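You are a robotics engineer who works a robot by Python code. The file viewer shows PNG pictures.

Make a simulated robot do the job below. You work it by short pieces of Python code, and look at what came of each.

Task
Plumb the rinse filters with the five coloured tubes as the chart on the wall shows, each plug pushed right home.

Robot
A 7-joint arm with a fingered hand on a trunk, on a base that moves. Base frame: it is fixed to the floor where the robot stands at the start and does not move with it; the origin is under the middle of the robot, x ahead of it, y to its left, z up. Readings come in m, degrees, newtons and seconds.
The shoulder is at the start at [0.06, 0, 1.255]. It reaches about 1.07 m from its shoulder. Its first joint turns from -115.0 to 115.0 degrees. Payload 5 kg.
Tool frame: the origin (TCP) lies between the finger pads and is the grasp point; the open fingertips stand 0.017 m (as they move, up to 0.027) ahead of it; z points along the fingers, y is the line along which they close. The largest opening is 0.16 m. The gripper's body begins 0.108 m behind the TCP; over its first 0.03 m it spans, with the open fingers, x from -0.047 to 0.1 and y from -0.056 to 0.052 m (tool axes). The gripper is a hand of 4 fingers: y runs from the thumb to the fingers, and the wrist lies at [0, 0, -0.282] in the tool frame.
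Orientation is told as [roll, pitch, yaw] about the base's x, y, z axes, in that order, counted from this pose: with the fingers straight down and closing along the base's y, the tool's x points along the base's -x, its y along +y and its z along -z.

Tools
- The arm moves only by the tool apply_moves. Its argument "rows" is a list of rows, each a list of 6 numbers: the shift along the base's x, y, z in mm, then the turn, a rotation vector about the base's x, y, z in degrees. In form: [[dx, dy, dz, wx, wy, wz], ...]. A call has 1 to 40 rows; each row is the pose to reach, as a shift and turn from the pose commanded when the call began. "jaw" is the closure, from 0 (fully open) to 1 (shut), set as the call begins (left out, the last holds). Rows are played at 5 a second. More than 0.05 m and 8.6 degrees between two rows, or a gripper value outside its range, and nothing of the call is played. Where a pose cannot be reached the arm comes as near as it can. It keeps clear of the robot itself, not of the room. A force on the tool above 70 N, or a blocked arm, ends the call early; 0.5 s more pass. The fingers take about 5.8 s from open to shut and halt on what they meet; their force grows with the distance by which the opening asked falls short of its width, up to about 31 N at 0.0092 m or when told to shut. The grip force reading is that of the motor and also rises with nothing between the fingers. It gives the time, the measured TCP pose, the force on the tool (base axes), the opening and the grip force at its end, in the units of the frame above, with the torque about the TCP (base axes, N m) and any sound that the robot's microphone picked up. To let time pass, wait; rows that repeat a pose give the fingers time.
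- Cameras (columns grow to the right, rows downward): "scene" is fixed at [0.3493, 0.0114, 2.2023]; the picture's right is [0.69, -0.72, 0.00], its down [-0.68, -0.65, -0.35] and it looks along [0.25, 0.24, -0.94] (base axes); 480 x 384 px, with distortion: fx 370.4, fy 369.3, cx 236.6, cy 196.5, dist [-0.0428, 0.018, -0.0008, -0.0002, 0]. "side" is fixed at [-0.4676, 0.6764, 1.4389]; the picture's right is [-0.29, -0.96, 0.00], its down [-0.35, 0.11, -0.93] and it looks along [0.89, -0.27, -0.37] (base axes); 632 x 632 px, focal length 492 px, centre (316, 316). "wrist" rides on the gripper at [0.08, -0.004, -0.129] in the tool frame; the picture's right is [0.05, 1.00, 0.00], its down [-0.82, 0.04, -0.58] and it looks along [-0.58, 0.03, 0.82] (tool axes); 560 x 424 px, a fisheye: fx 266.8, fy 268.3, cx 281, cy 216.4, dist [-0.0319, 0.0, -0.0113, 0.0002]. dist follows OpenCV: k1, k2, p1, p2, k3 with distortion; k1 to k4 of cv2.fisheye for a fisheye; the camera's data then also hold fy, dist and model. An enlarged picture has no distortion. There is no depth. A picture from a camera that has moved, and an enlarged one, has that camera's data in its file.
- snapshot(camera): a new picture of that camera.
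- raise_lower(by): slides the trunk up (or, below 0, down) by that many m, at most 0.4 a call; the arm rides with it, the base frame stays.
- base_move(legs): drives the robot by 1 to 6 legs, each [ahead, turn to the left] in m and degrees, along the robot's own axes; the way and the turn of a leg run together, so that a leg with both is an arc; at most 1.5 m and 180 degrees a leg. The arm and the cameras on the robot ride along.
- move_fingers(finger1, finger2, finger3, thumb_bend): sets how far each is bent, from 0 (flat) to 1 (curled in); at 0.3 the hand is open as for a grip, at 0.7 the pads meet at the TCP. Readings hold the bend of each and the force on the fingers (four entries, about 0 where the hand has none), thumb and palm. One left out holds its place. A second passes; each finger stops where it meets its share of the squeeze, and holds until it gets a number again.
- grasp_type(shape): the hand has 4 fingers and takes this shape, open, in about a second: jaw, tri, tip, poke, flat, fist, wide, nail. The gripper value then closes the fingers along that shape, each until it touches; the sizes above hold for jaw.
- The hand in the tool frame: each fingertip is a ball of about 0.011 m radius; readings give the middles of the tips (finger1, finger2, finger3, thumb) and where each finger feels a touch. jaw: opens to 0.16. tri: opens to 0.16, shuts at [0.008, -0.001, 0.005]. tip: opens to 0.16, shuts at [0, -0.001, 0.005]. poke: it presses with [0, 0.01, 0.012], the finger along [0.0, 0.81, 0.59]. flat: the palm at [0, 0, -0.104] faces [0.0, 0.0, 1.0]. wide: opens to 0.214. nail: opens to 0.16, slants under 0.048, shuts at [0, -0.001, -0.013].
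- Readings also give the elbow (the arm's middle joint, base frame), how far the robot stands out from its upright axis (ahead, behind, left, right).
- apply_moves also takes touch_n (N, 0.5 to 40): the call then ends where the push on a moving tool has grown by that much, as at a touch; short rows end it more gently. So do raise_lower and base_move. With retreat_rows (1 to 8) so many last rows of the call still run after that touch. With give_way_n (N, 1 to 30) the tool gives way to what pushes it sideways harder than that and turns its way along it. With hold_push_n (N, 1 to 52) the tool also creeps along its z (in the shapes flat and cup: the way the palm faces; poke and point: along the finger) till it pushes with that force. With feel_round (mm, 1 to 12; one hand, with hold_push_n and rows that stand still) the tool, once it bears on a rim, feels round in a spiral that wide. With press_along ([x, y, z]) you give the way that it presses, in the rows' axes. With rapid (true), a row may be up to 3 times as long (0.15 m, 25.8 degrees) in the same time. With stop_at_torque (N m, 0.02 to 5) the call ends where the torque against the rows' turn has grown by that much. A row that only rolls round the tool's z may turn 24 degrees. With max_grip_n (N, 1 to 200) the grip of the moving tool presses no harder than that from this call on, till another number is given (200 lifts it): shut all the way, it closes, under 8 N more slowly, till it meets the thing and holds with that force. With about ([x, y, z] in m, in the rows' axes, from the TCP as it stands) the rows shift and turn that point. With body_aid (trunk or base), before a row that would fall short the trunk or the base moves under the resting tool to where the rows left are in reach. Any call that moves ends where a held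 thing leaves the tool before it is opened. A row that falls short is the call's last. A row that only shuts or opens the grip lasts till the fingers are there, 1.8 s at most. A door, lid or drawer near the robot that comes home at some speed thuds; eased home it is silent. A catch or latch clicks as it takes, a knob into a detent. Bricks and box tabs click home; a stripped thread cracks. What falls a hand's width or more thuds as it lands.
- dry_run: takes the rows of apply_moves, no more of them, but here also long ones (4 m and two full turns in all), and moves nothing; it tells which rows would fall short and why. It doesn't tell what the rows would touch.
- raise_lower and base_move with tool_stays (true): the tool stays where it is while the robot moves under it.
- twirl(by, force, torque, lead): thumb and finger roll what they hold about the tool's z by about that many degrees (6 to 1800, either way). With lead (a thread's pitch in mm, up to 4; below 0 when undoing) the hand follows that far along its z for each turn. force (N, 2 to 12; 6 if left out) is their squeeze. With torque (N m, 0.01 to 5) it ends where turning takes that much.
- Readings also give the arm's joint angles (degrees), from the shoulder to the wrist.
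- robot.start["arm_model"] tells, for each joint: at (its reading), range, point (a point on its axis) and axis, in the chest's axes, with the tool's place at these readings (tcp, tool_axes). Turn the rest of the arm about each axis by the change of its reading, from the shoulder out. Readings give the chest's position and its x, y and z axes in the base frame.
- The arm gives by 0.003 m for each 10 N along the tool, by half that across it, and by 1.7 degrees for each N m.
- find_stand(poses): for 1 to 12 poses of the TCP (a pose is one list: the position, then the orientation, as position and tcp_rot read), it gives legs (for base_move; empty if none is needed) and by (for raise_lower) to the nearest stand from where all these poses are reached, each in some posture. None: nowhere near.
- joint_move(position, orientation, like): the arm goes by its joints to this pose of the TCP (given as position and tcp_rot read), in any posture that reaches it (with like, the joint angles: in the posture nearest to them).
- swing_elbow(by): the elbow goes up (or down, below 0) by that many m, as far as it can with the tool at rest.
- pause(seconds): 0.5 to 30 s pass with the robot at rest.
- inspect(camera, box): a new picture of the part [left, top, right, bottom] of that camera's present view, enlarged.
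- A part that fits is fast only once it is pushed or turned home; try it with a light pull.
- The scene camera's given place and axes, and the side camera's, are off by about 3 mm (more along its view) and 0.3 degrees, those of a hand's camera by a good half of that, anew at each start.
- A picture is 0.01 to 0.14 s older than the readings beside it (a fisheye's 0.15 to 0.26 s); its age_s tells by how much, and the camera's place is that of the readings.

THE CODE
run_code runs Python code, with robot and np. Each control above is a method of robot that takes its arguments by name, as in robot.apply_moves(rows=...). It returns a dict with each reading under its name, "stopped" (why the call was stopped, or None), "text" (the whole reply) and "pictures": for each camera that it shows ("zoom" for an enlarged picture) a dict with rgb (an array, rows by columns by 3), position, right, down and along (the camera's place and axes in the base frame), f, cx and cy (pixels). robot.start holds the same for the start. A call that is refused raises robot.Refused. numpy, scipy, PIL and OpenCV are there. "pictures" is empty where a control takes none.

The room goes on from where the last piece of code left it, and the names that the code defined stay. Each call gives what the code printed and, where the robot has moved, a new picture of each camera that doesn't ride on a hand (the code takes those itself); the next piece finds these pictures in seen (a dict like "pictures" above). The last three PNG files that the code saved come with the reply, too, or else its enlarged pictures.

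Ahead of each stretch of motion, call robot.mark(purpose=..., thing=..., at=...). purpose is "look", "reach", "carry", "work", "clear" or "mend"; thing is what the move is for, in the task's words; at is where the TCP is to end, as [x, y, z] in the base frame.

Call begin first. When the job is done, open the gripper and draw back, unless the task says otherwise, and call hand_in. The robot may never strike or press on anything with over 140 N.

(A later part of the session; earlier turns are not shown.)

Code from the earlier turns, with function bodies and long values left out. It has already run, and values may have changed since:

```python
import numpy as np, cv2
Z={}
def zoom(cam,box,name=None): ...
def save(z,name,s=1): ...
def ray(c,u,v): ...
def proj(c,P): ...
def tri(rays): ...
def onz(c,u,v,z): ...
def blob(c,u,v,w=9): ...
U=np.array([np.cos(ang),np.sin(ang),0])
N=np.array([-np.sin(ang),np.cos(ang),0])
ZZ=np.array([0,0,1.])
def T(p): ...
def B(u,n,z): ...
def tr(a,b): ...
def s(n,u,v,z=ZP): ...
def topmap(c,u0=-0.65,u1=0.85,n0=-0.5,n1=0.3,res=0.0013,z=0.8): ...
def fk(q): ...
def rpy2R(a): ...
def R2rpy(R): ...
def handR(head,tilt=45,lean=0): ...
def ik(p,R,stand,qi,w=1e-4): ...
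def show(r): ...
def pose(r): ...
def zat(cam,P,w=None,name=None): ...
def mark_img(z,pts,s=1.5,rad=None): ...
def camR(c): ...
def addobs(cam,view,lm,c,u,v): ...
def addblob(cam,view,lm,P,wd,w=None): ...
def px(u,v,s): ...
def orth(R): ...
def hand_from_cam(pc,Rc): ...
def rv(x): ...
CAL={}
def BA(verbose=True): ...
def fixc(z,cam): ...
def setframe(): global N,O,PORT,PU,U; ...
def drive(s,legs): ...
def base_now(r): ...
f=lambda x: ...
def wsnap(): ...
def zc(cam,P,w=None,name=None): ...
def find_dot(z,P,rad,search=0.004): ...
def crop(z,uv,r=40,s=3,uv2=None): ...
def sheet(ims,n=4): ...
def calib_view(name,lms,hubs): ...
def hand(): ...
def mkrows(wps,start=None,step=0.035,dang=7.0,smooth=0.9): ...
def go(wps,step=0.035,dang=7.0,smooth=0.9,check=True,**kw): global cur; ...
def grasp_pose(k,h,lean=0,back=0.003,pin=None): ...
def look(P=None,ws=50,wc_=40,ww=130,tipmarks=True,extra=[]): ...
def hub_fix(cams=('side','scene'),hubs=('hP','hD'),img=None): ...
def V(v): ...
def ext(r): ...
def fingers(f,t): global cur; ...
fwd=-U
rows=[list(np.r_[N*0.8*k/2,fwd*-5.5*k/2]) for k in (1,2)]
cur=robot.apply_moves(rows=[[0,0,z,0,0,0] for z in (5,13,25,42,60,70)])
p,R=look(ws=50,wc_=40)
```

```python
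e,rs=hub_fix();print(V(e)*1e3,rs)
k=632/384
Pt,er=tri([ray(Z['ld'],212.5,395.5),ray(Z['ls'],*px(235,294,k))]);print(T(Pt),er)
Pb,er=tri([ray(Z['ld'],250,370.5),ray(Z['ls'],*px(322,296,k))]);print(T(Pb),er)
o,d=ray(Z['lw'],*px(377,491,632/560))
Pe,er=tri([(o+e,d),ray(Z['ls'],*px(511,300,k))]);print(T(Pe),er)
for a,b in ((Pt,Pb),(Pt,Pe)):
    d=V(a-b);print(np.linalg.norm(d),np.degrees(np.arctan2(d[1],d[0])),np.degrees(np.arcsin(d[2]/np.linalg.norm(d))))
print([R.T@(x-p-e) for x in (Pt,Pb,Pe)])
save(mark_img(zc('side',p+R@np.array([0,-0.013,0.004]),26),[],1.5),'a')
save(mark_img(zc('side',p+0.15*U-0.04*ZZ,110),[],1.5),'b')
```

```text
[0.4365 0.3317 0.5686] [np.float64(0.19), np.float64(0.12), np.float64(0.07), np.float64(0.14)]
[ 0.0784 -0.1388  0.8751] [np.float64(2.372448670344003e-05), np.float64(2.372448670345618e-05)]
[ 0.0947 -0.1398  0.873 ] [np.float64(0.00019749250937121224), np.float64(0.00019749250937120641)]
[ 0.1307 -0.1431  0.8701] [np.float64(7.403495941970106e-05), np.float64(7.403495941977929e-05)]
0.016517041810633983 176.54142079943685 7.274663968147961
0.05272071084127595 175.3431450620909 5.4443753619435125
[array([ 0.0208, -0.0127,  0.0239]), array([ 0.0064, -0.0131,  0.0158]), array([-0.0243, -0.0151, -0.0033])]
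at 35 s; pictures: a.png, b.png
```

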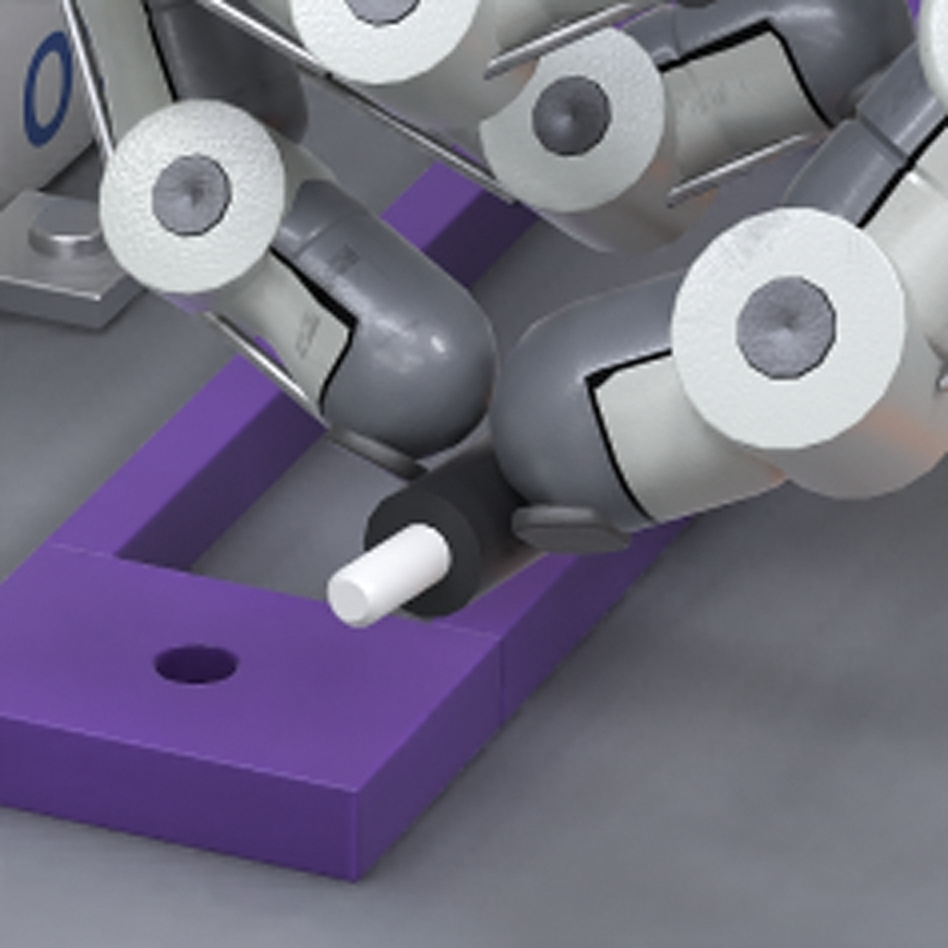

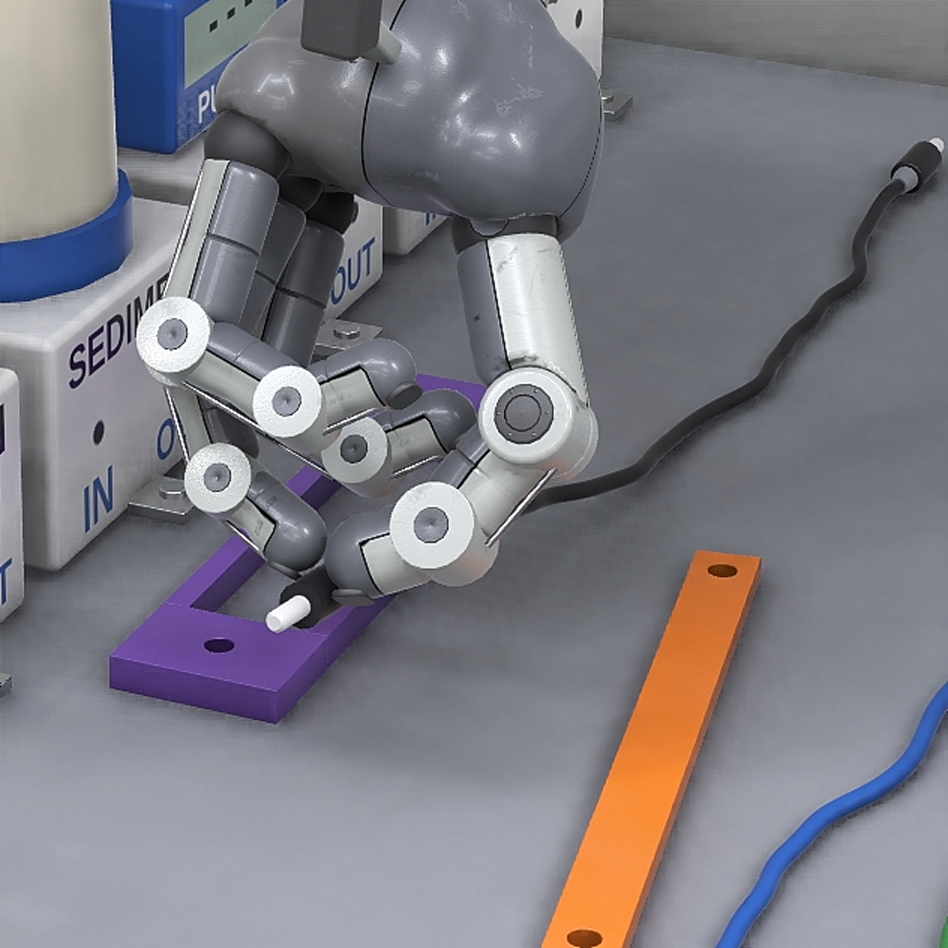

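```python
TIP=R.T@(Pt-p-e);AXI=R.T@(Pt-Pe);AXI/=np.linalg.norm(AXI)
def plug_pose(Ptip,head=90,lean=-3,pitch=0):
    # hand pose that puts the held plug's tip at Ptip with the given heading
    a=np.radians(head);b=np.radians(pitch);f=(np.cos(a)*U+np.sin(a)*N)*np.cos(b)+ZZ*np.sin(b)
    y=np.cross(f,ZZ);y/=np.linalg.norm(y);y=rv(f*np.radians(lean))@y
    yt=np.array([0,1.,0]);yt=yt-AXI*(yt@AXI);yt/=np.linalg.norm(yt)
    R=np.stack([f,y,np.cross(f,y)],1)@np.stack([AXI,yt,np.cross(AXI,yt)],1).T
    return Ptip-R@TIP,R
wps=[plug_pose(B(0.16,-0.09,0.885),140),plug_pose(B(0.30,-0.06,0.88),100),plug_pose(PORT['MO']-0.04*N+0.008*ZZ-0.02*U),(*plug_pose(PORT['MO']-0.012*N),1.5)]
go(wps,step=0.03,dang=6.5)
p,R=hand();look(p+R@TIP,ws=40,wc_=40,ww=150,extra=[PORT['MO'],p+R@TIP])
```

```text
dry: 20 every row is in reach
fingertips at the last pose, as now bent (base frame): [[0.913, 0.198, 0.91], [0.933, 0.182, 0.853], [0.882, 0.157, 0.879], [0.913, 0.197, 0.853]]
t 39.3 stopped None pos [ 0.4714 -0.0417  0.8495] rot [3.3, 30.7, -126.3] F [-0.4988 -0.0351  0.4   ] q [-33.1, 65.6, -7.9, 103.2, -18.2, -24.8, 113.0]
   bend [1.0, 0.77, 1.0, 0.58] ff [0.0, 8.3, 0.1, 0.0, 8.9, 0.0] w 0.0423 tips [[0.0297, -0.0248, -0.0524], [0.0001, -0.0031, -0.0056], [-0.0302, -0.0252, -0.0527], [0.0003, -0.0273, -0.0043]]
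   ['touch: [-, [-0.0058, -0.0095, 0.0064], -, [-0.0047, -0.0205, 0.0076]]', "joints allow a turn about the tool's z of: [190.0, -200.0]"]
at 39 s; pictures: scene, side, a.png, b.png, c.png
```

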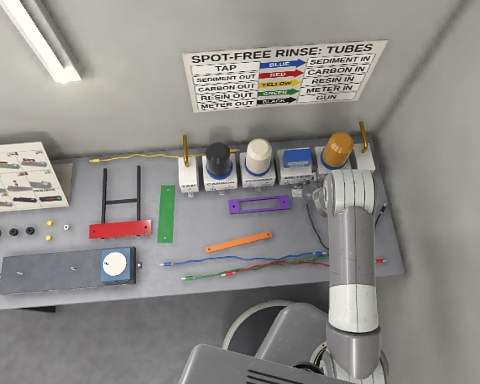

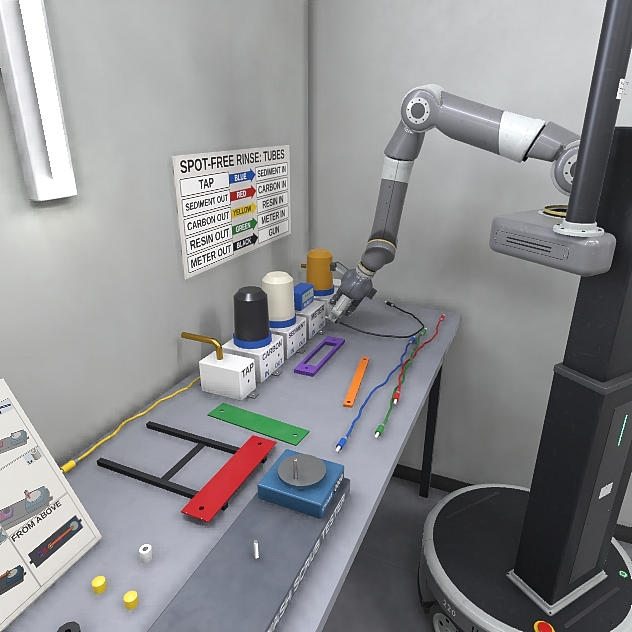

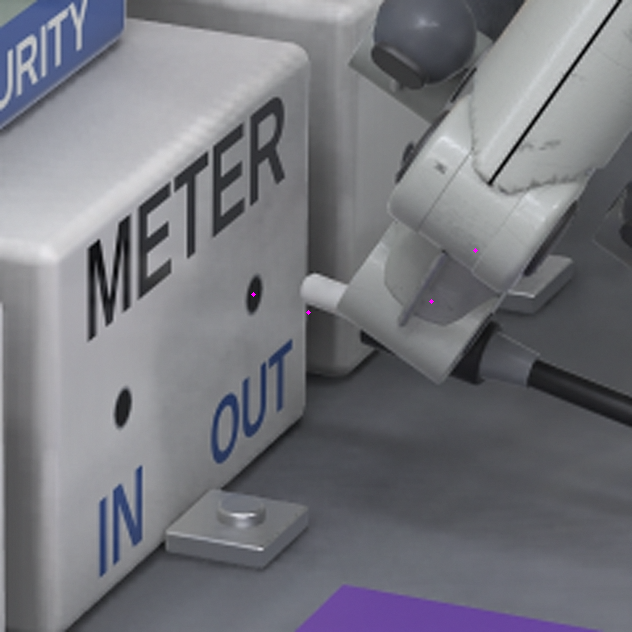

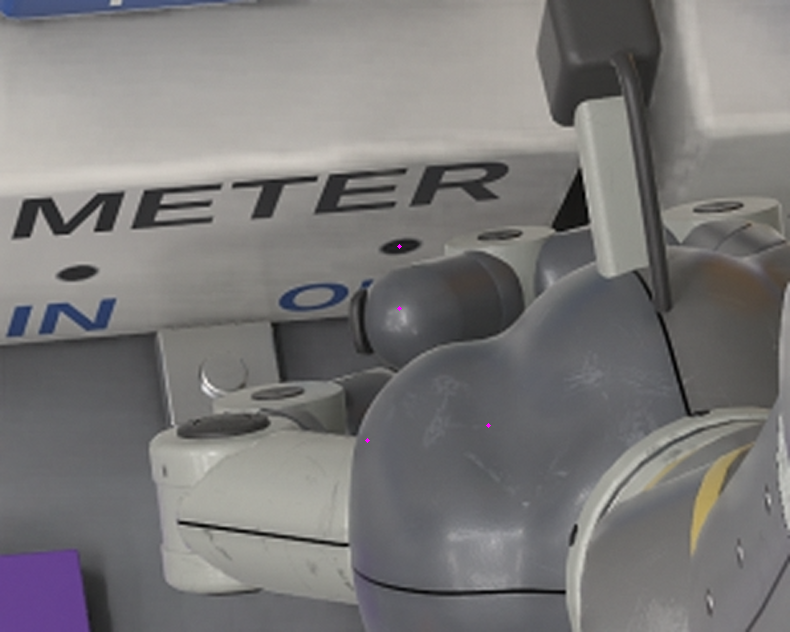

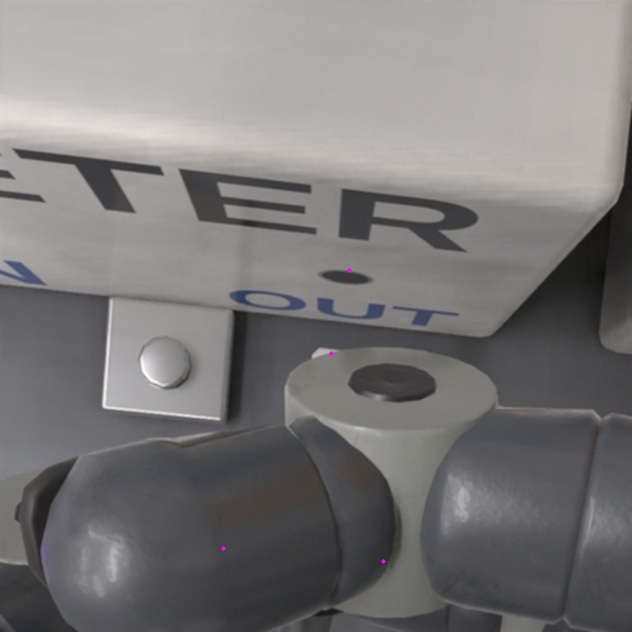

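```python
def wrist_rel(port,w=170,P=None):
    p,R=hand()
    z=zc('wrist',p+R@(TIP-0.02*AXI) if P is None else P,w)
    return z
def shift_to_port(z,port,uv=None):
    b=find_dot(z,PORT[port],0.0035,0.002) if uv is None else uv
    o,d=ray(z,*b[:2]);v=PORT[port]-o;e=v-d*(v@d)
    z=dict(z);z['position']=z['position']+e;return z,e,b
zw=wrist_rel('MO');zw,e,b=shift_to_port(zw,'MO');print(V(e)*1e3,b)
zd=zc('side',p+R@(TIP-0.02*AXI),26)
save(mark_img(zw,[PORT['MO']],1.6),'a');save(mark_img(zd,[PORT['MO']],1.5),'b')
```

```text
[0.4655 1.0504 0.2645] (np.float64(313.3251032105495), np.float64(141.43087899314602), np.float64(304.2560975609756))
at 39 s; pictures: a.png, b.png
```

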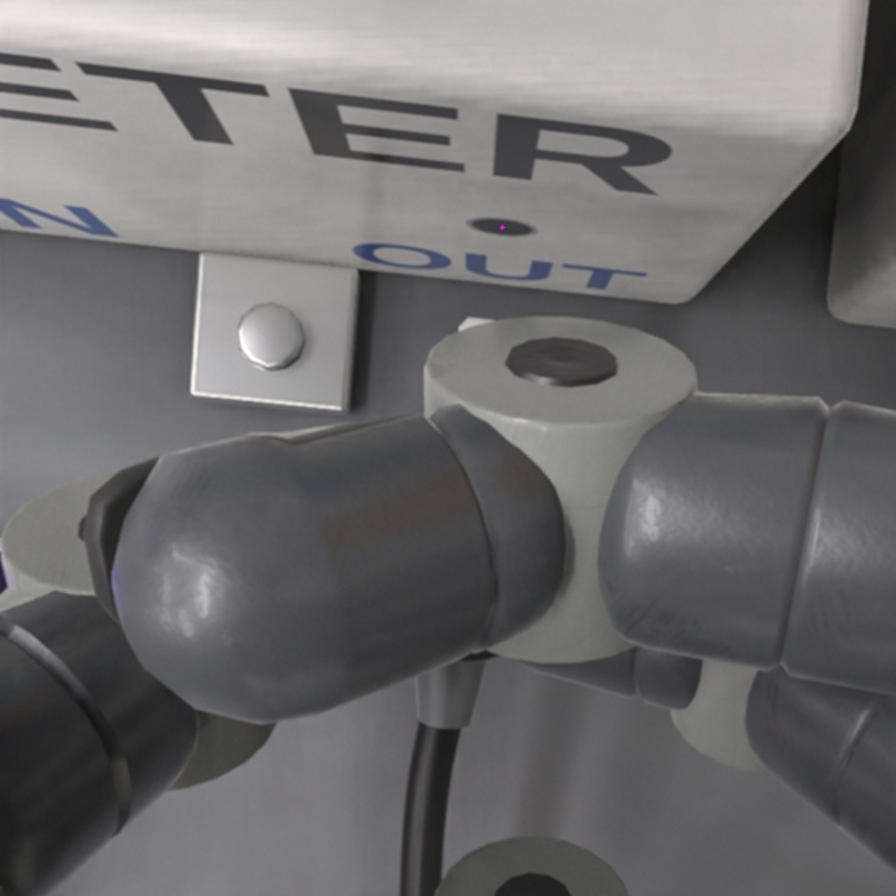

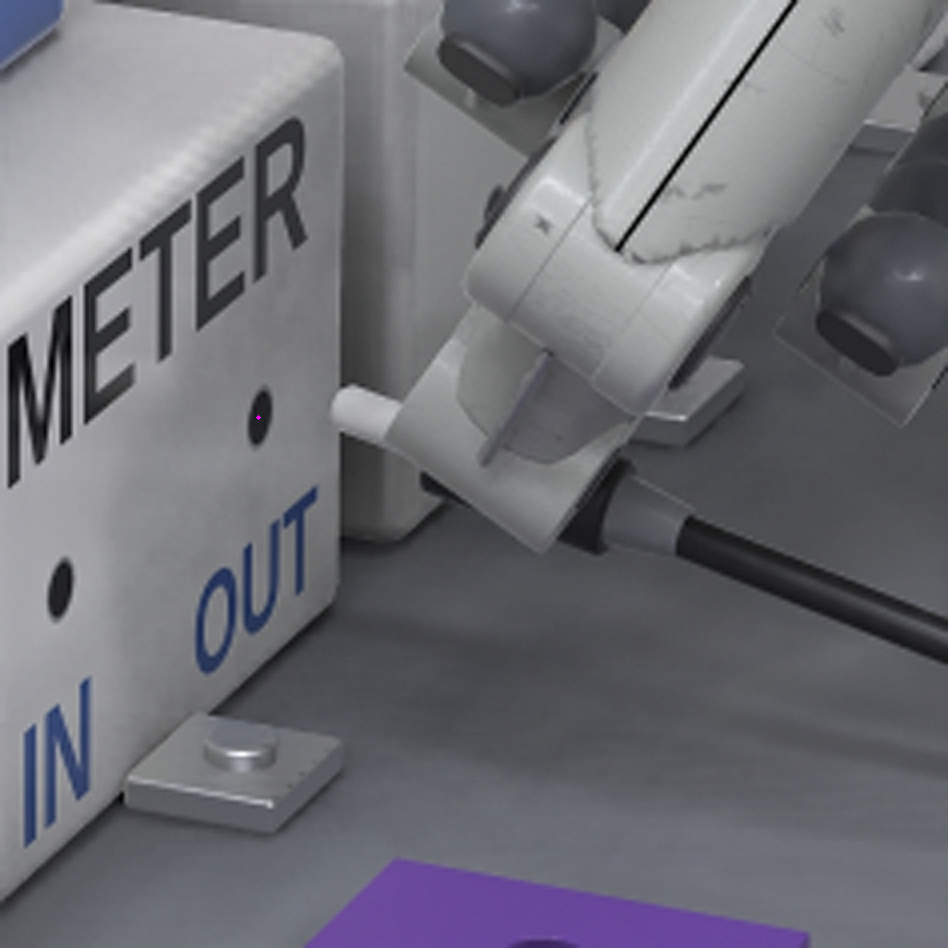

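```python
def meas(port,tw,ew,td,ed,sw=1.6,sdd=1.5):
    global TIP,AXI,EH
    Pt,e1=tri([ray(zw,*px(*tw,sw)),ray(zd,*px(*td,sdd))]);Pe,e2=tri([ray(zw,*px(*ew,sw)),ray(zd,*px(*ed,sdd))])
    d=V(Pt-Pe);print('tip-port mm',V(Pt-PORT[port])*1e3,'len',np.linalg.norm(d),'head',np.degrees(np.arctan2(d[1],d[0])),'pitch',np.degrees(np.arcsin(d[2]/np.linalg.norm(d))),'res',e1[0],e2[0])
    p,R=zw['H'];EH=zw['position']-(p+R@CAL['m'][0])
    TIP=R.T@(Pt-p-EH);AXI=R.T@(Pt-Pe);AXI/=np.linalg.norm(AXI);print('TIP',TIP,'AXI',AXI,'theta',np.degrees(np.arctan2(AXI[2],AXI[0])))
meas('MO',(486,321),(441,728),(339,405),(688,536))
```

```text
tip-port mm [ -0.9895 -12.4507   4.1191] len 0.05280472340919051 head 88.24726405051037 pitch 10.528395675263285 res 9.373119617081295e-05 0.000476134885255716
TIP [ 0.0231 -0.0122  0.0194] AXI [0.9333 0.0853 0.3489] theta 20.50035461984214
at 39 s; pictures: none, as the robot has not moved
```

```python
def W(u,n,z): return u*U+n*N+z*ZZ
def rel(pts,**kw):
    global cur
    cur=robot.apply_moves(rows=[list(map(float,W(*q[:3])))+(list(map(float,W(*q[3:]))) if len(q)>3 else [0,0,0]) for q in pts],**kw);show(cur);ext(cur);return cur
def view(port,shift=True):
    global zw,zd
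    p,R=hand();zw=wrist_rel(port)
    if shift:
        zw,e,b=shift_to_port(zw,port);print('shift',V(e)*1e3)
    zd=zc('side',p+R@(TIP-0.02*AXI),26)
    save(mark_img(zw,[PORT[port]],1.6),'a');save(mark_img(zd,[PORT[port]],1.5),'b')
robot.mark(purpose='work',thing='black tube plug into METER OUT',at=(np.array(cur['position'])+W(0.001,0.028,0)).tolist())
rel([(0.6,4,-2.8),(1,8,-4.3),(1,10.5,-4.3),(1,12.5,-4.3),(1,14.5,-4.0),(1,16.5,-3.5)],touch_n=2.5)
view('MO',False)
```

```text
t 41.4 stopped stopped in row 6: the force on the tool changed by as much as was asked; the commanded pose now lies on the row's line, as far along as the tool got pos [ 0.4721 -0.0267  0.8448] rot [3.3, 30.7, -126.3] F [-0.7309 -1.2945 -0.8   ] q [-32.3, 66.7, -6.9, 100.0, -19.5, -22.4, 112.7]
   bend [1.0, 0.77, 1.0, 0.58] ff [0.0, 8.7, 0.0, 0.0, 9.2, 0.0] w 0.0423 tips [[0.0297, -0.0248, -0.0524], [0.0001, -0.0031, -0.0056], [-0.0302, -0.0252, -0.0527], [0.0003, -0.0273, -0.0043]]
   ['touch: [-, [-0.0056, -0.0094, 0.006], -, [-0.0053, -0.0207, 0.008]]', "stopped in row 6: the force on the tool changed by as much as was asked; the commanded pose now lies on the row's line, as far along as the tool got"]
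at 41 s; pictures: scene, side, a.png, b.png
```

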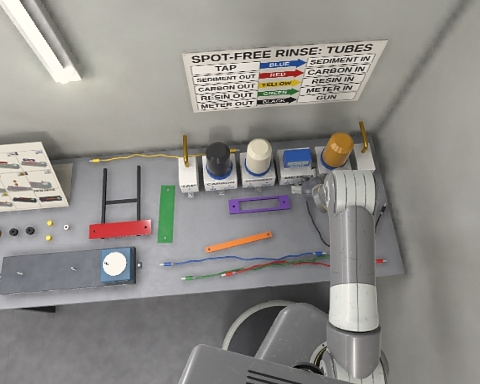

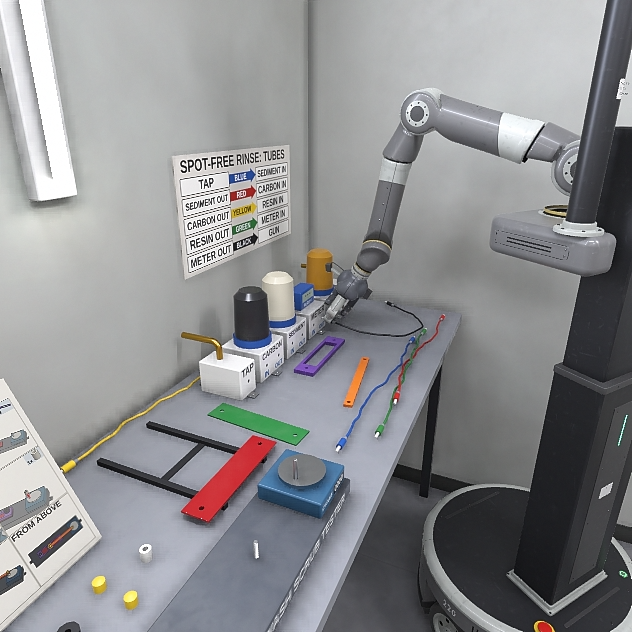

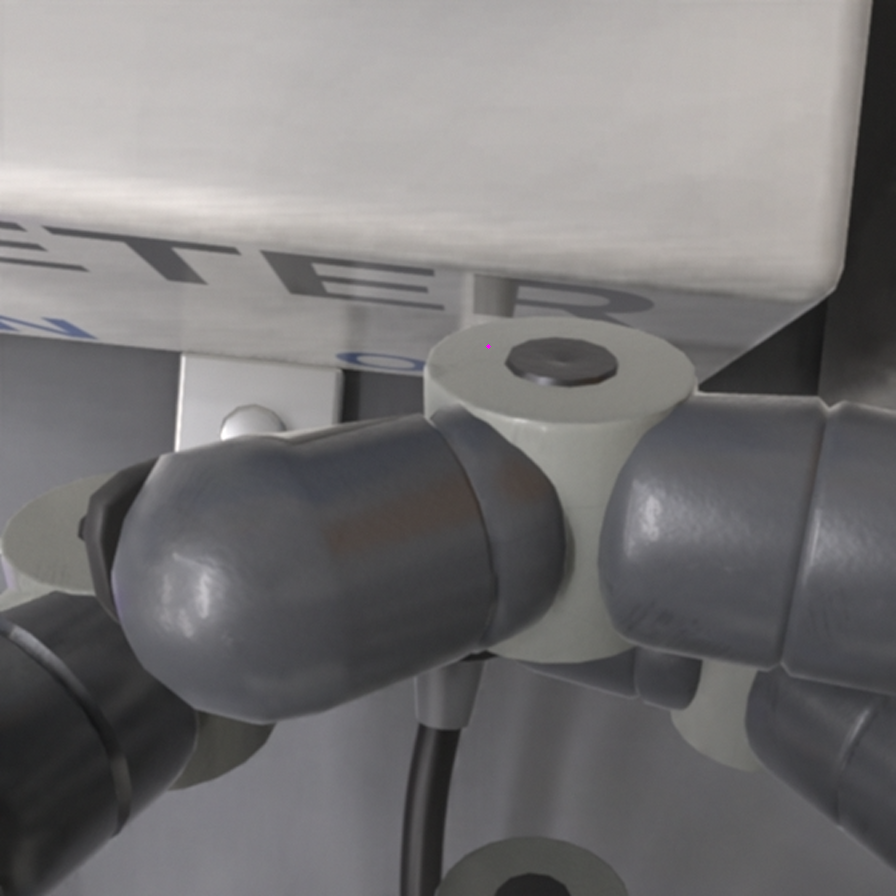

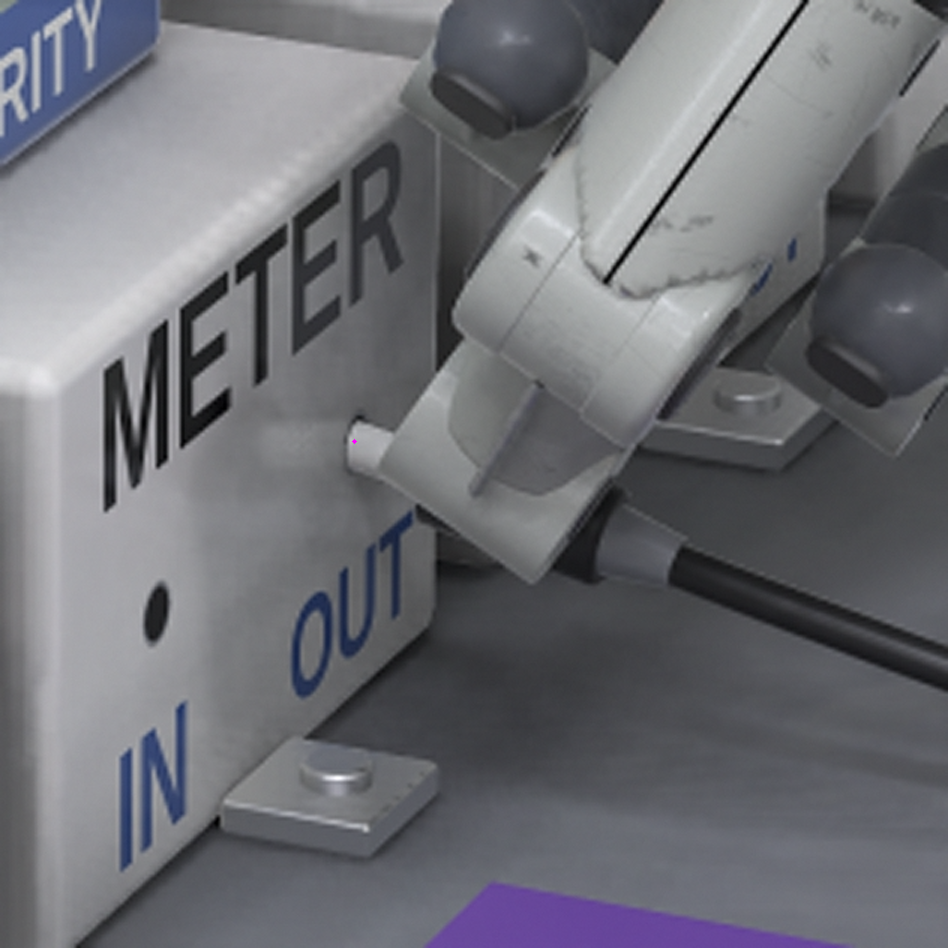

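```python
rel([(0.2,0.7,2),(0.4,1.5,4),(0.6,3,5.2),(0.6,6,5.2),(0.6,9,5.2),(0.6,12,5.2),(0.6,15,5.2)],touch_n=6)
view('MO',False)
```

```text
t 42.8 stopped stopped in row 6: the held thing left the tool; the commanded pose is now the measured one pos [ 0.4715 -0.0169  0.8513] rot [3.3, 30.7, -126.3] F [-2.0005 -1.2034  1.    ] q [-31.4, 66.3, -5.8, 98.6, -21.1, -20.2, 112.4]
   bend [1.0, 0.78, 1.0, 0.59] ff [0.0, 0.1, 0.0, 0.0, 0.1, 0.0] w 0.0417 tips [[0.0297, -0.0248, -0.0524], [0.0004, -0.0058, -0.007], [-0.0302, -0.0252, -0.0527], [-0.0005, -0.0252, -0.0051]]
   ['stopped in row 6: the held thing left the tool; the commanded pose is now the measured one']
at 43 s; pictures: scene, side, a.png, b.png
```

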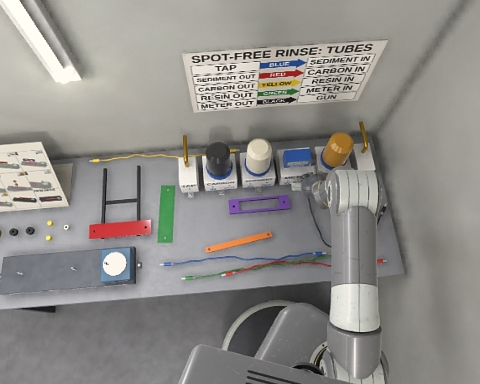

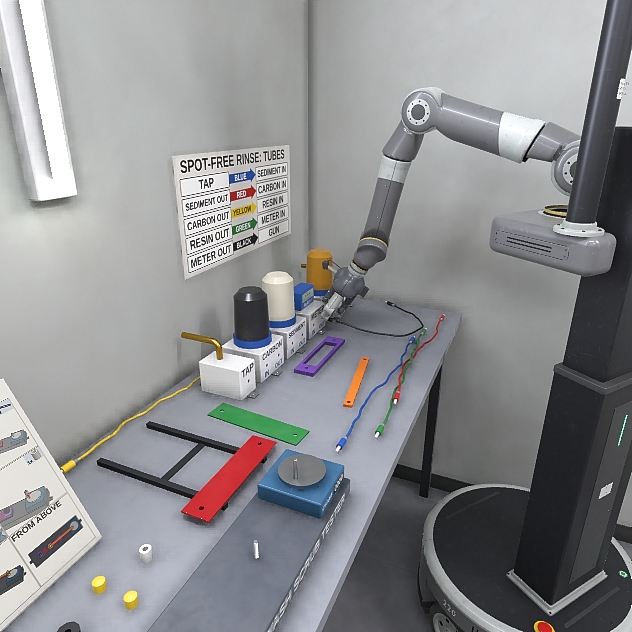

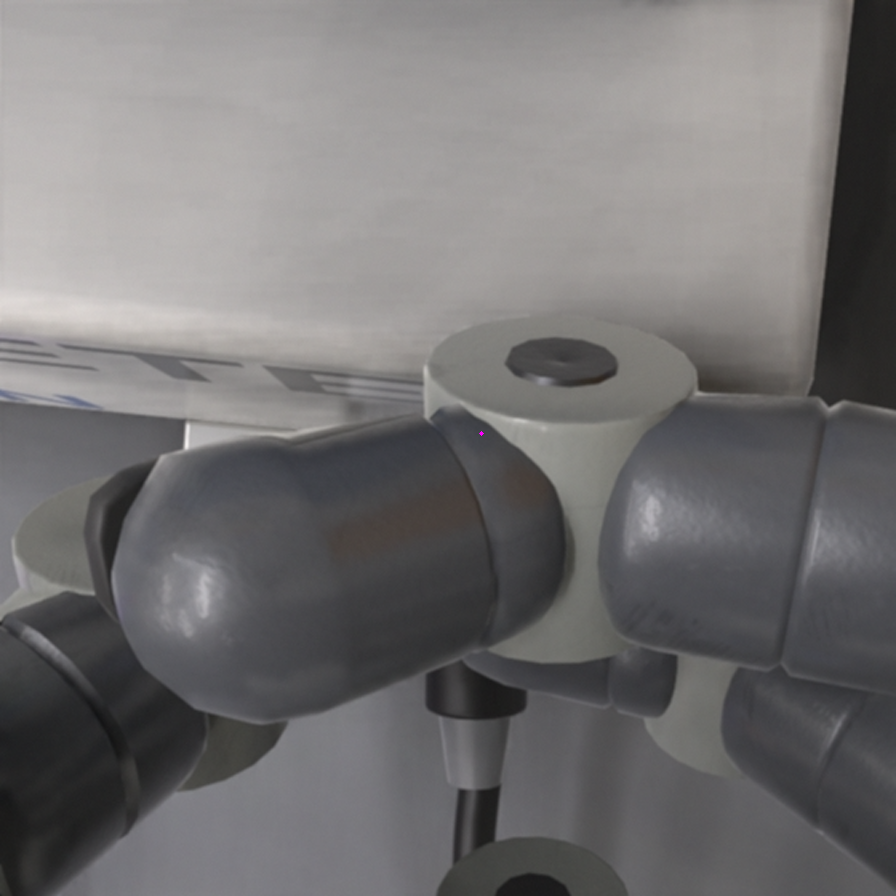

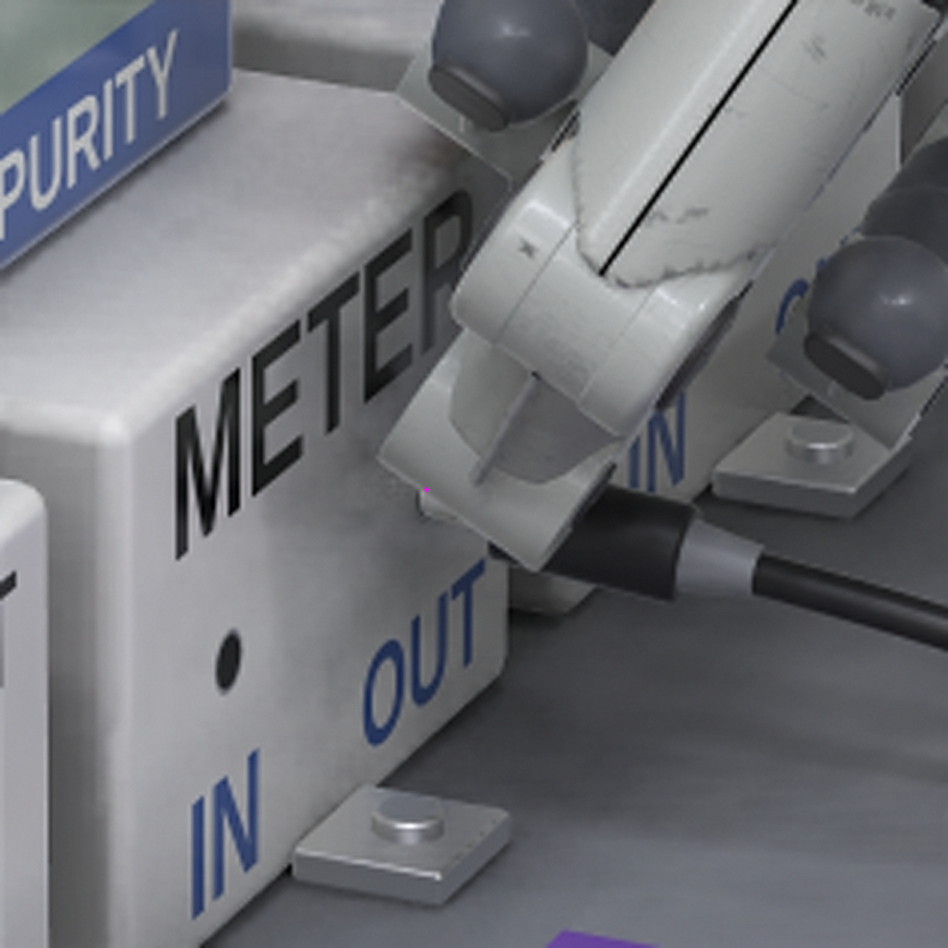

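```python
def on_axis(z,u,v,port):
    o,d=ray(z,u,v);A=np.stack([N,-d],1);t=np.linalg.lstsq(A,o-PORT[port],rcond=None)[0]
    return t[0],np.linalg.norm(A@t-(o-PORT[port]))
nb,miss=on_axis(zd,*px(759,574,1.5),'MO');print('boot end n',nb,miss,'depth',nb+0.0527)
PAD=np.array([0,-0.016,-0.003])
def pad_pose(port,n,dz=0,th=38,lean=-3):
    R=handR(90,th,lean);return PORT[port]+n*N+dz*ZZ-R@PAD-EH,R
robot.mark(purpose='mend',thing='black tube plug in METER OUT',at=pad_pose('MO',nb+0.015)[0].tolist())
go([pad_pose('MO',nb+0.015,0.017)],step=0.008,dang=4,check=False)
fingers(0.715,0.49)
go([pad_pose('MO',nb+0.015,0.0)],step=0.008,check=False)
view('MO',False)
```

```text
boot end n -0.049425405293250374 0.003906174977357471 depth 0.003274594706749623
t 44.0 stopped None pos [ 0.4761 -0.0344  0.855 ] rot [3.6, 37.8, -128.7] F [-0.8666 -0.2214 -0.6   ] q [-35.0, 67.0, -9.8, 105.5, -6.3, -36.7, 112.4]
   bend [1.0, 0.78, 1.0, 0.6] ff [0.1, 0.0, 0.0, 0.0, 0.1, 0.1] w 0.0413 tips [[0.0297, -0.0248, -0.0524], [0.0001, -0.0036, -0.0052], [-0.0302, -0.0252, -0.0527], [0.0011, -0.0237, -0.0049]]
   ["joints allow a turn about the tool's z of: [180.0, -170.0]"]
t 45.0 stopped None pos [ 0.4761 -0.0345  0.8549] rot [3.6, 37.8, -128.7] F [ 0.1917  0.6952 -0.2   ] q [-35.0, 67.0, -9.8, 105.5, -6.3, -36.7, 112.4]
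   bend [1.0, 0.71, 1.0, 0.44] ff [0.0, 0.1, 0.0, 0.0, 0.1, 0.0] w 0.0464 tips [[0.0297, -0.0248, -0.0524], [0.0005, 0.0077, 0.0054], [-0.0302, -0.0252, -0.0527], [0.0001, -0.0424, -0.0023]]
   ['mean force: [0.0, 0.03, 0.32]']
   gf 0.1
t 46.1 stopped None pos [ 0.4738 -0.033   0.838 ] rot [3.6, 37.8, -128.7] F [-0.3024 -0.2619 -0.5   ] q [-34.9, 69.5, -9.5, 103.7, -5.2, -37.4, 111.9]
   bend [1.0, 0.71, 1.0, 0.44] ff [0.1, 0.1, 0.1, 0.0, 0.0, 0.1] w 0.0464 tips [[0.0297, -0.0248, -0.0524], [0.0005, 0.0077, 0.0054], [-0.0302, -0.0252, -0.0527], [0.0001, -0.0424, -0.0023]]
   ["joints allow a turn about the tool's z of: [180.0, -160.0]"]
at 46 s; pictures: scene, side, a.png, b.png
```

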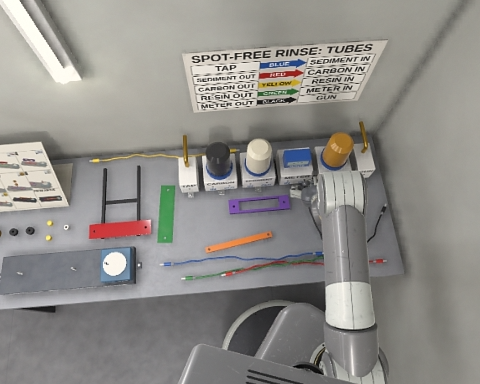

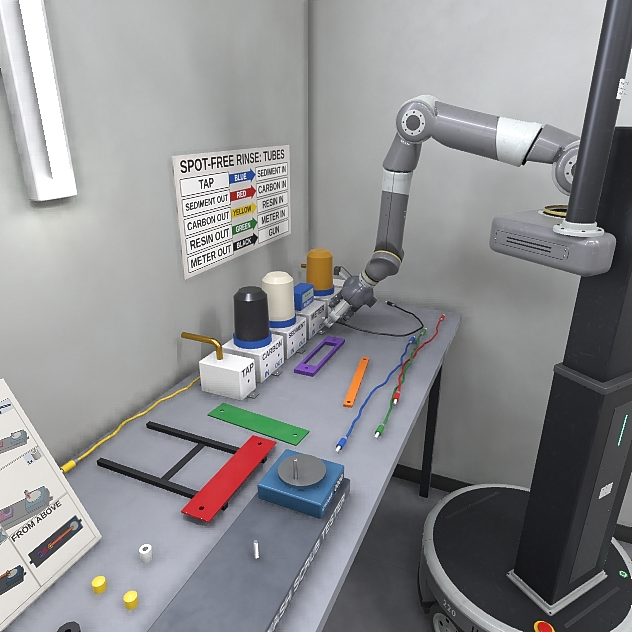

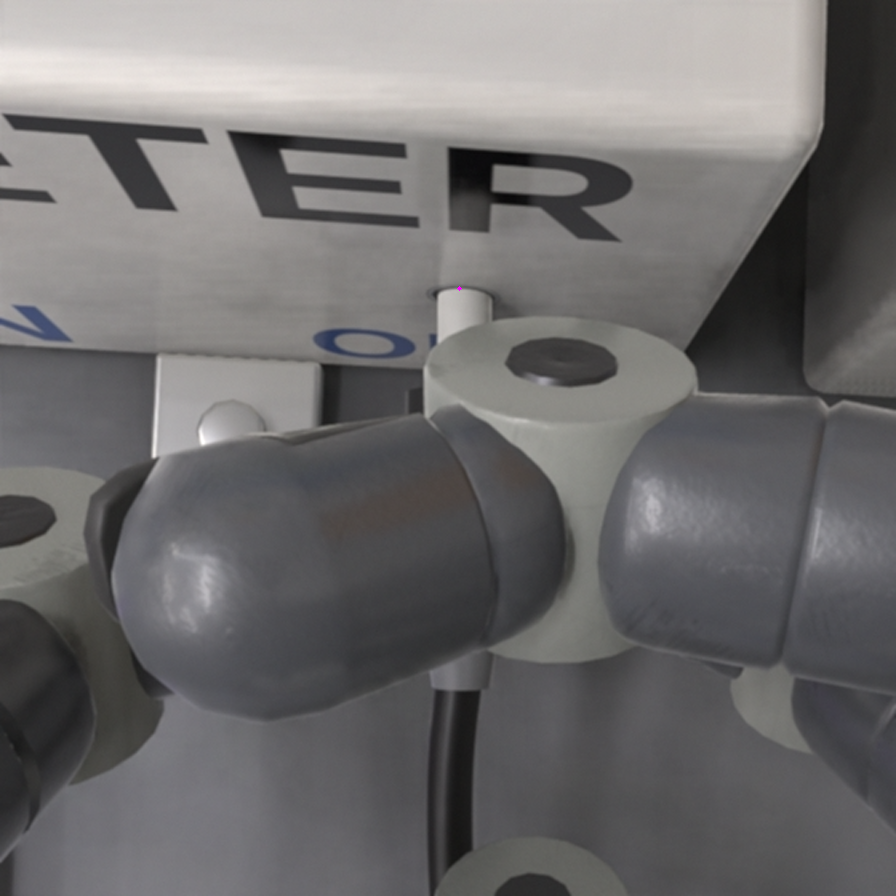

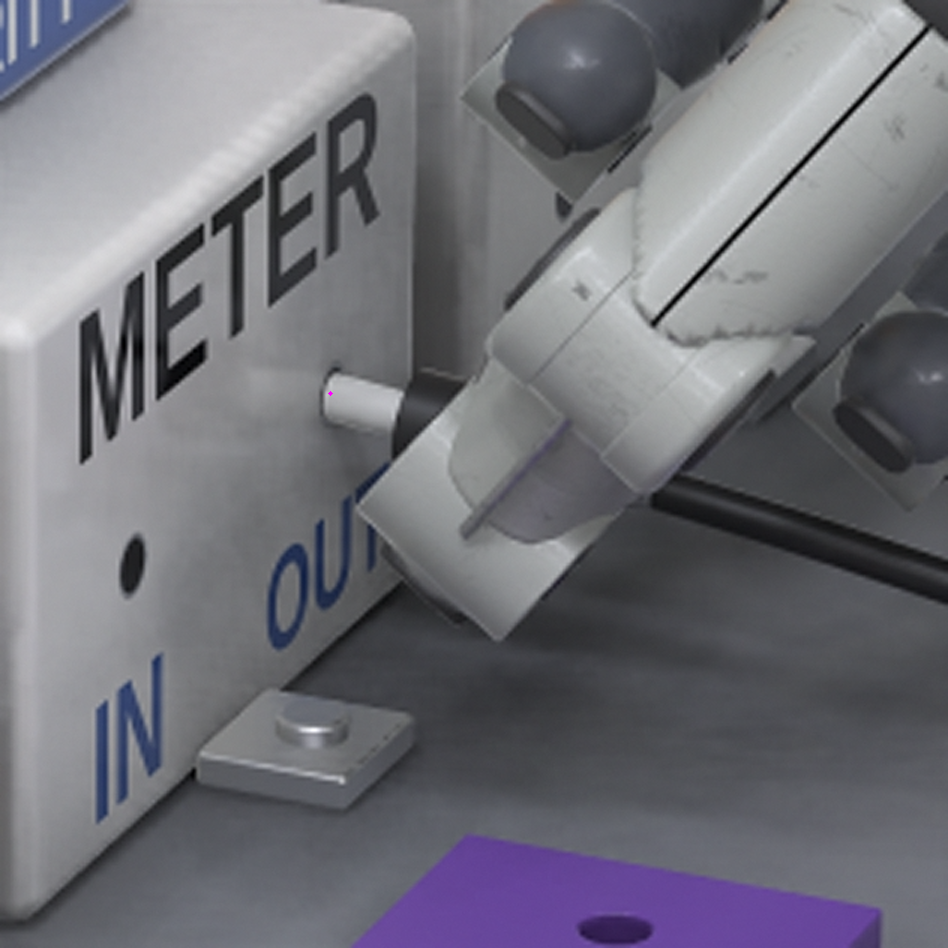

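```python
rel([(0,0,-3.2)])
fingers(0.78,0.58)
robot.mark(purpose='work',thing='black tube plug into METER OUT',at=(np.array(cur['position'])+W(0,0.014,0.002)).tolist())
rel([(0,0.5,2),(0,3,2.5),(0,7,2.5),(0,11,2.5),(0,14,2.5),(0,17,2.5)],touch_n=10)
view('MO',False)
```

```text
t 46.8 stopped None pos [ 0.4753 -0.0327  0.8351] rot [3.6, 37.8, -128.7] F [0.1363 0.9118 0.3   ] q [-34.8, 70.0, -9.4, 103.3, -5.1, -37.5, 111.8]
   bend [1.0, 0.71, 1.0, 0.44] ff [0.0, 0.1, 0.0, 0.1, 0.0, 0.0] w 0.0464 tips [[0.0297, -0.0248, -0.0524], [0.0005, 0.0077, 0.0054], [-0.0302, -0.0252, -0.0527], [0.0001, -0.0424, -0.0023]]
t 47.9 stopped None pos [ 0.4749 -0.0327  0.8342] rot [3.8, 37.8, -128.5] F [-0.519  -0.3172 -0.1   ] q [-34.8, 70.1, -9.5, 103.2, -5.2, -37.4, 111.8]
   bend [1.0, 0.75, 1.0, 0.56] ff [0.0, 9.2, 0.0, 0.0, 10.1, 0.0] w 0.0421 tips [[0.0297, -0.0248, -0.0524], [0.0002, 0.0011, -0.0012], [-0.0302, -0.0252, -0.0527], [0.0006, -0.03, -0.0045]]
   ['mean force: [-0.19, 0.72, 0.19]', 'touch: [-, [0.0006, -0.0065, -0.0031], -, [0.0005, -0.0192, -0.0051]]']
   gf 10.0
t 49.7 stopped stopped in row 6: the force on the tool changed by as much as was asked; the commanded pose now lies on the row's line, as far along as the tool got pos [ 0.4738 -0.0241  0.8358] rot [3.2, 37.6, -128.7] F [-0.7404  0.5494 -2.    ] q [-34.4, 70.0, -9.0, 101.8, -6.7, -35.6, 112.1]
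   bend [1.0, 0.75, 1.0, 0.56] ff [0.1, 9.8, 0.1, 0.1, 9.9, 0.0] w 0.0423 tips [[0.0297, -0.0248, -0.0524], [-0.0003, 0.0004, -0.0021], [-0.0302, -0.0252, -0.0527], [-0.0002, -0.0312, -0.0051]]
   ['touch: [-, [0.0009, -0.007, -0.0024], -, [0.0009, -0.0209, -0.0042]]', "stopped in row 6: the force on the tool changed by as much as was asked; the commanded pose now lies on the row's line, as far along as the tool got"]
at 50 s; pictures: scene, side, a.png, b.png
```

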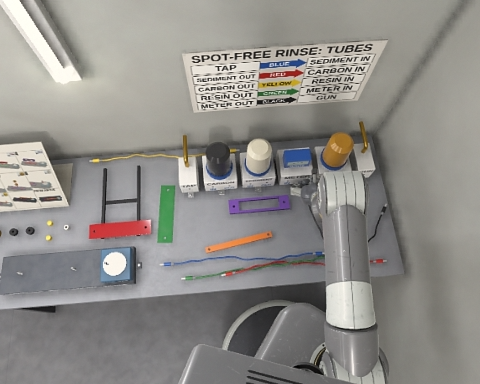

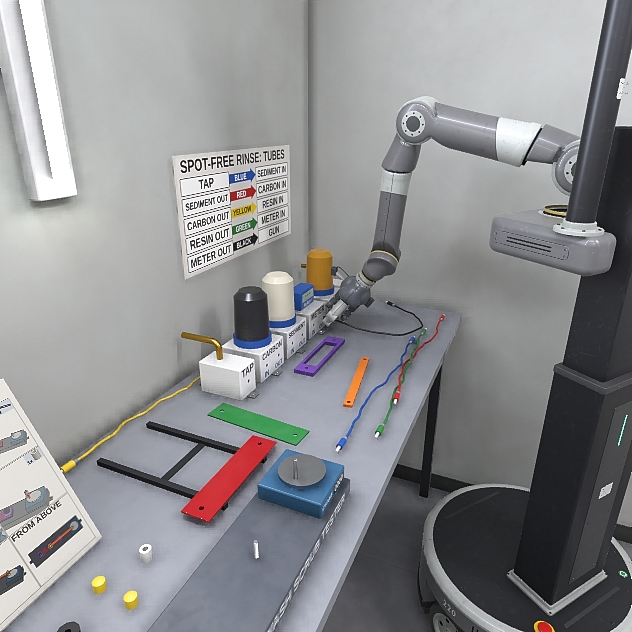

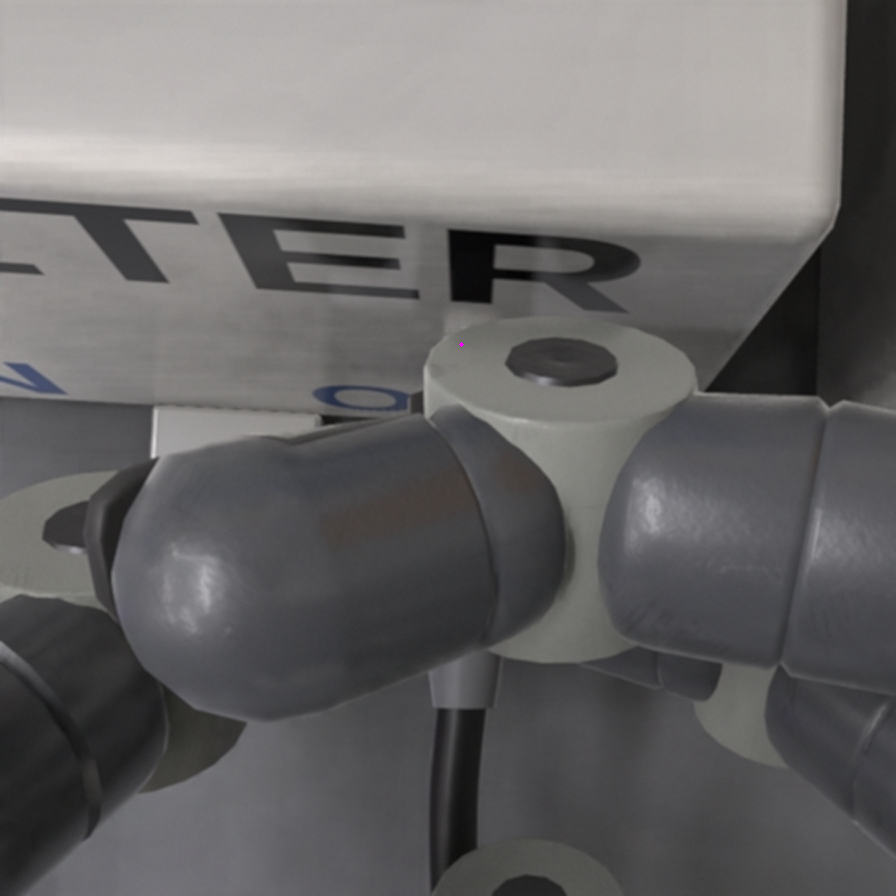

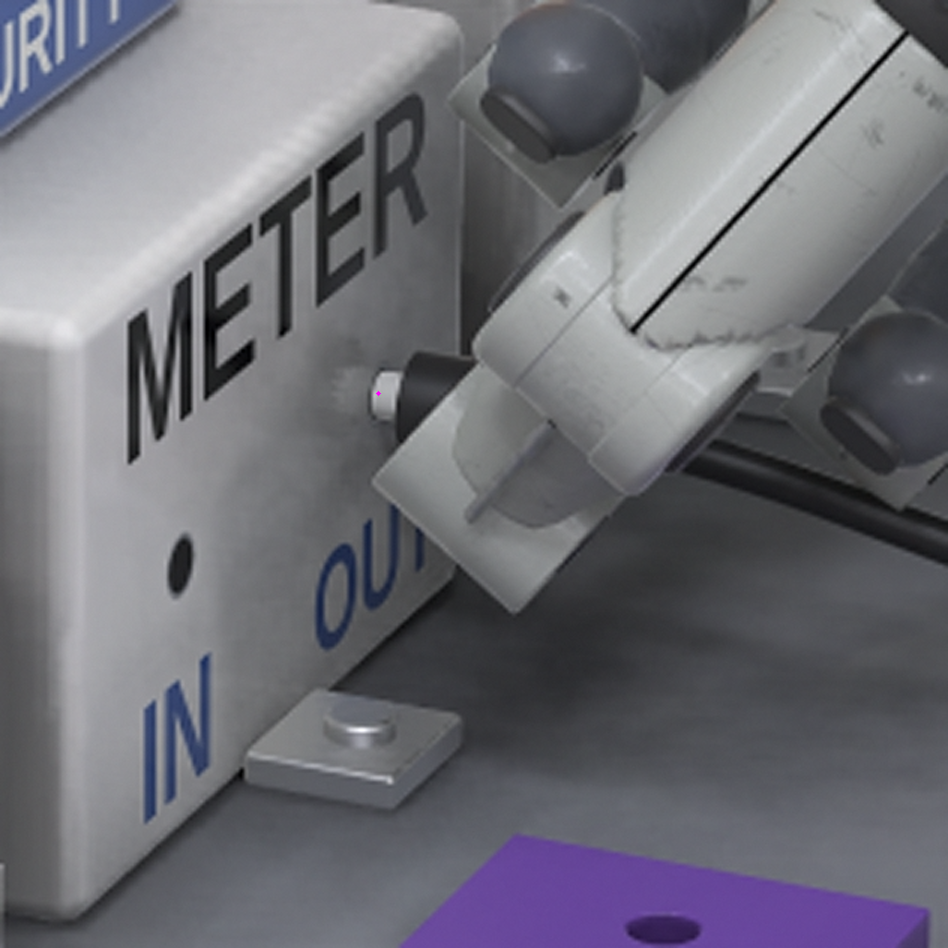

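```python
rel([(0,3,-0.3),(0,5.5,-0.5),(0,8,-0.7),(0,10,-0.8)],touch_n=22)
view('MO',False)
```

```text
t 50.9 stopped None pos [ 0.4755 -0.023   0.8347] rot [3.2, 37.2, -128.5] F [ -2.6708 -16.4681  -0.4   ] q [-34.0, 70.2, -8.7, 100.9, -7.8, -34.3, 111.8]
   bend [1.0, 0.75, 1.0, 0.56] ff [0.0, 10.8, 0.1, 0.0, 13.3, 0.0] w 0.0418 tips [[0.0297, -0.0248, -0.0524], [0.0003, 0.0006, -0.0027], [-0.0302, -0.0252, -0.0527], [-0.0002, -0.0312, -0.0051]]
   ['touch: [-, [0.0009, -0.0073, -0.0037], -, [0.0009, -0.0215, -0.0063]]']
at 51 s; pictures: scene, side, a.png, b.png
```

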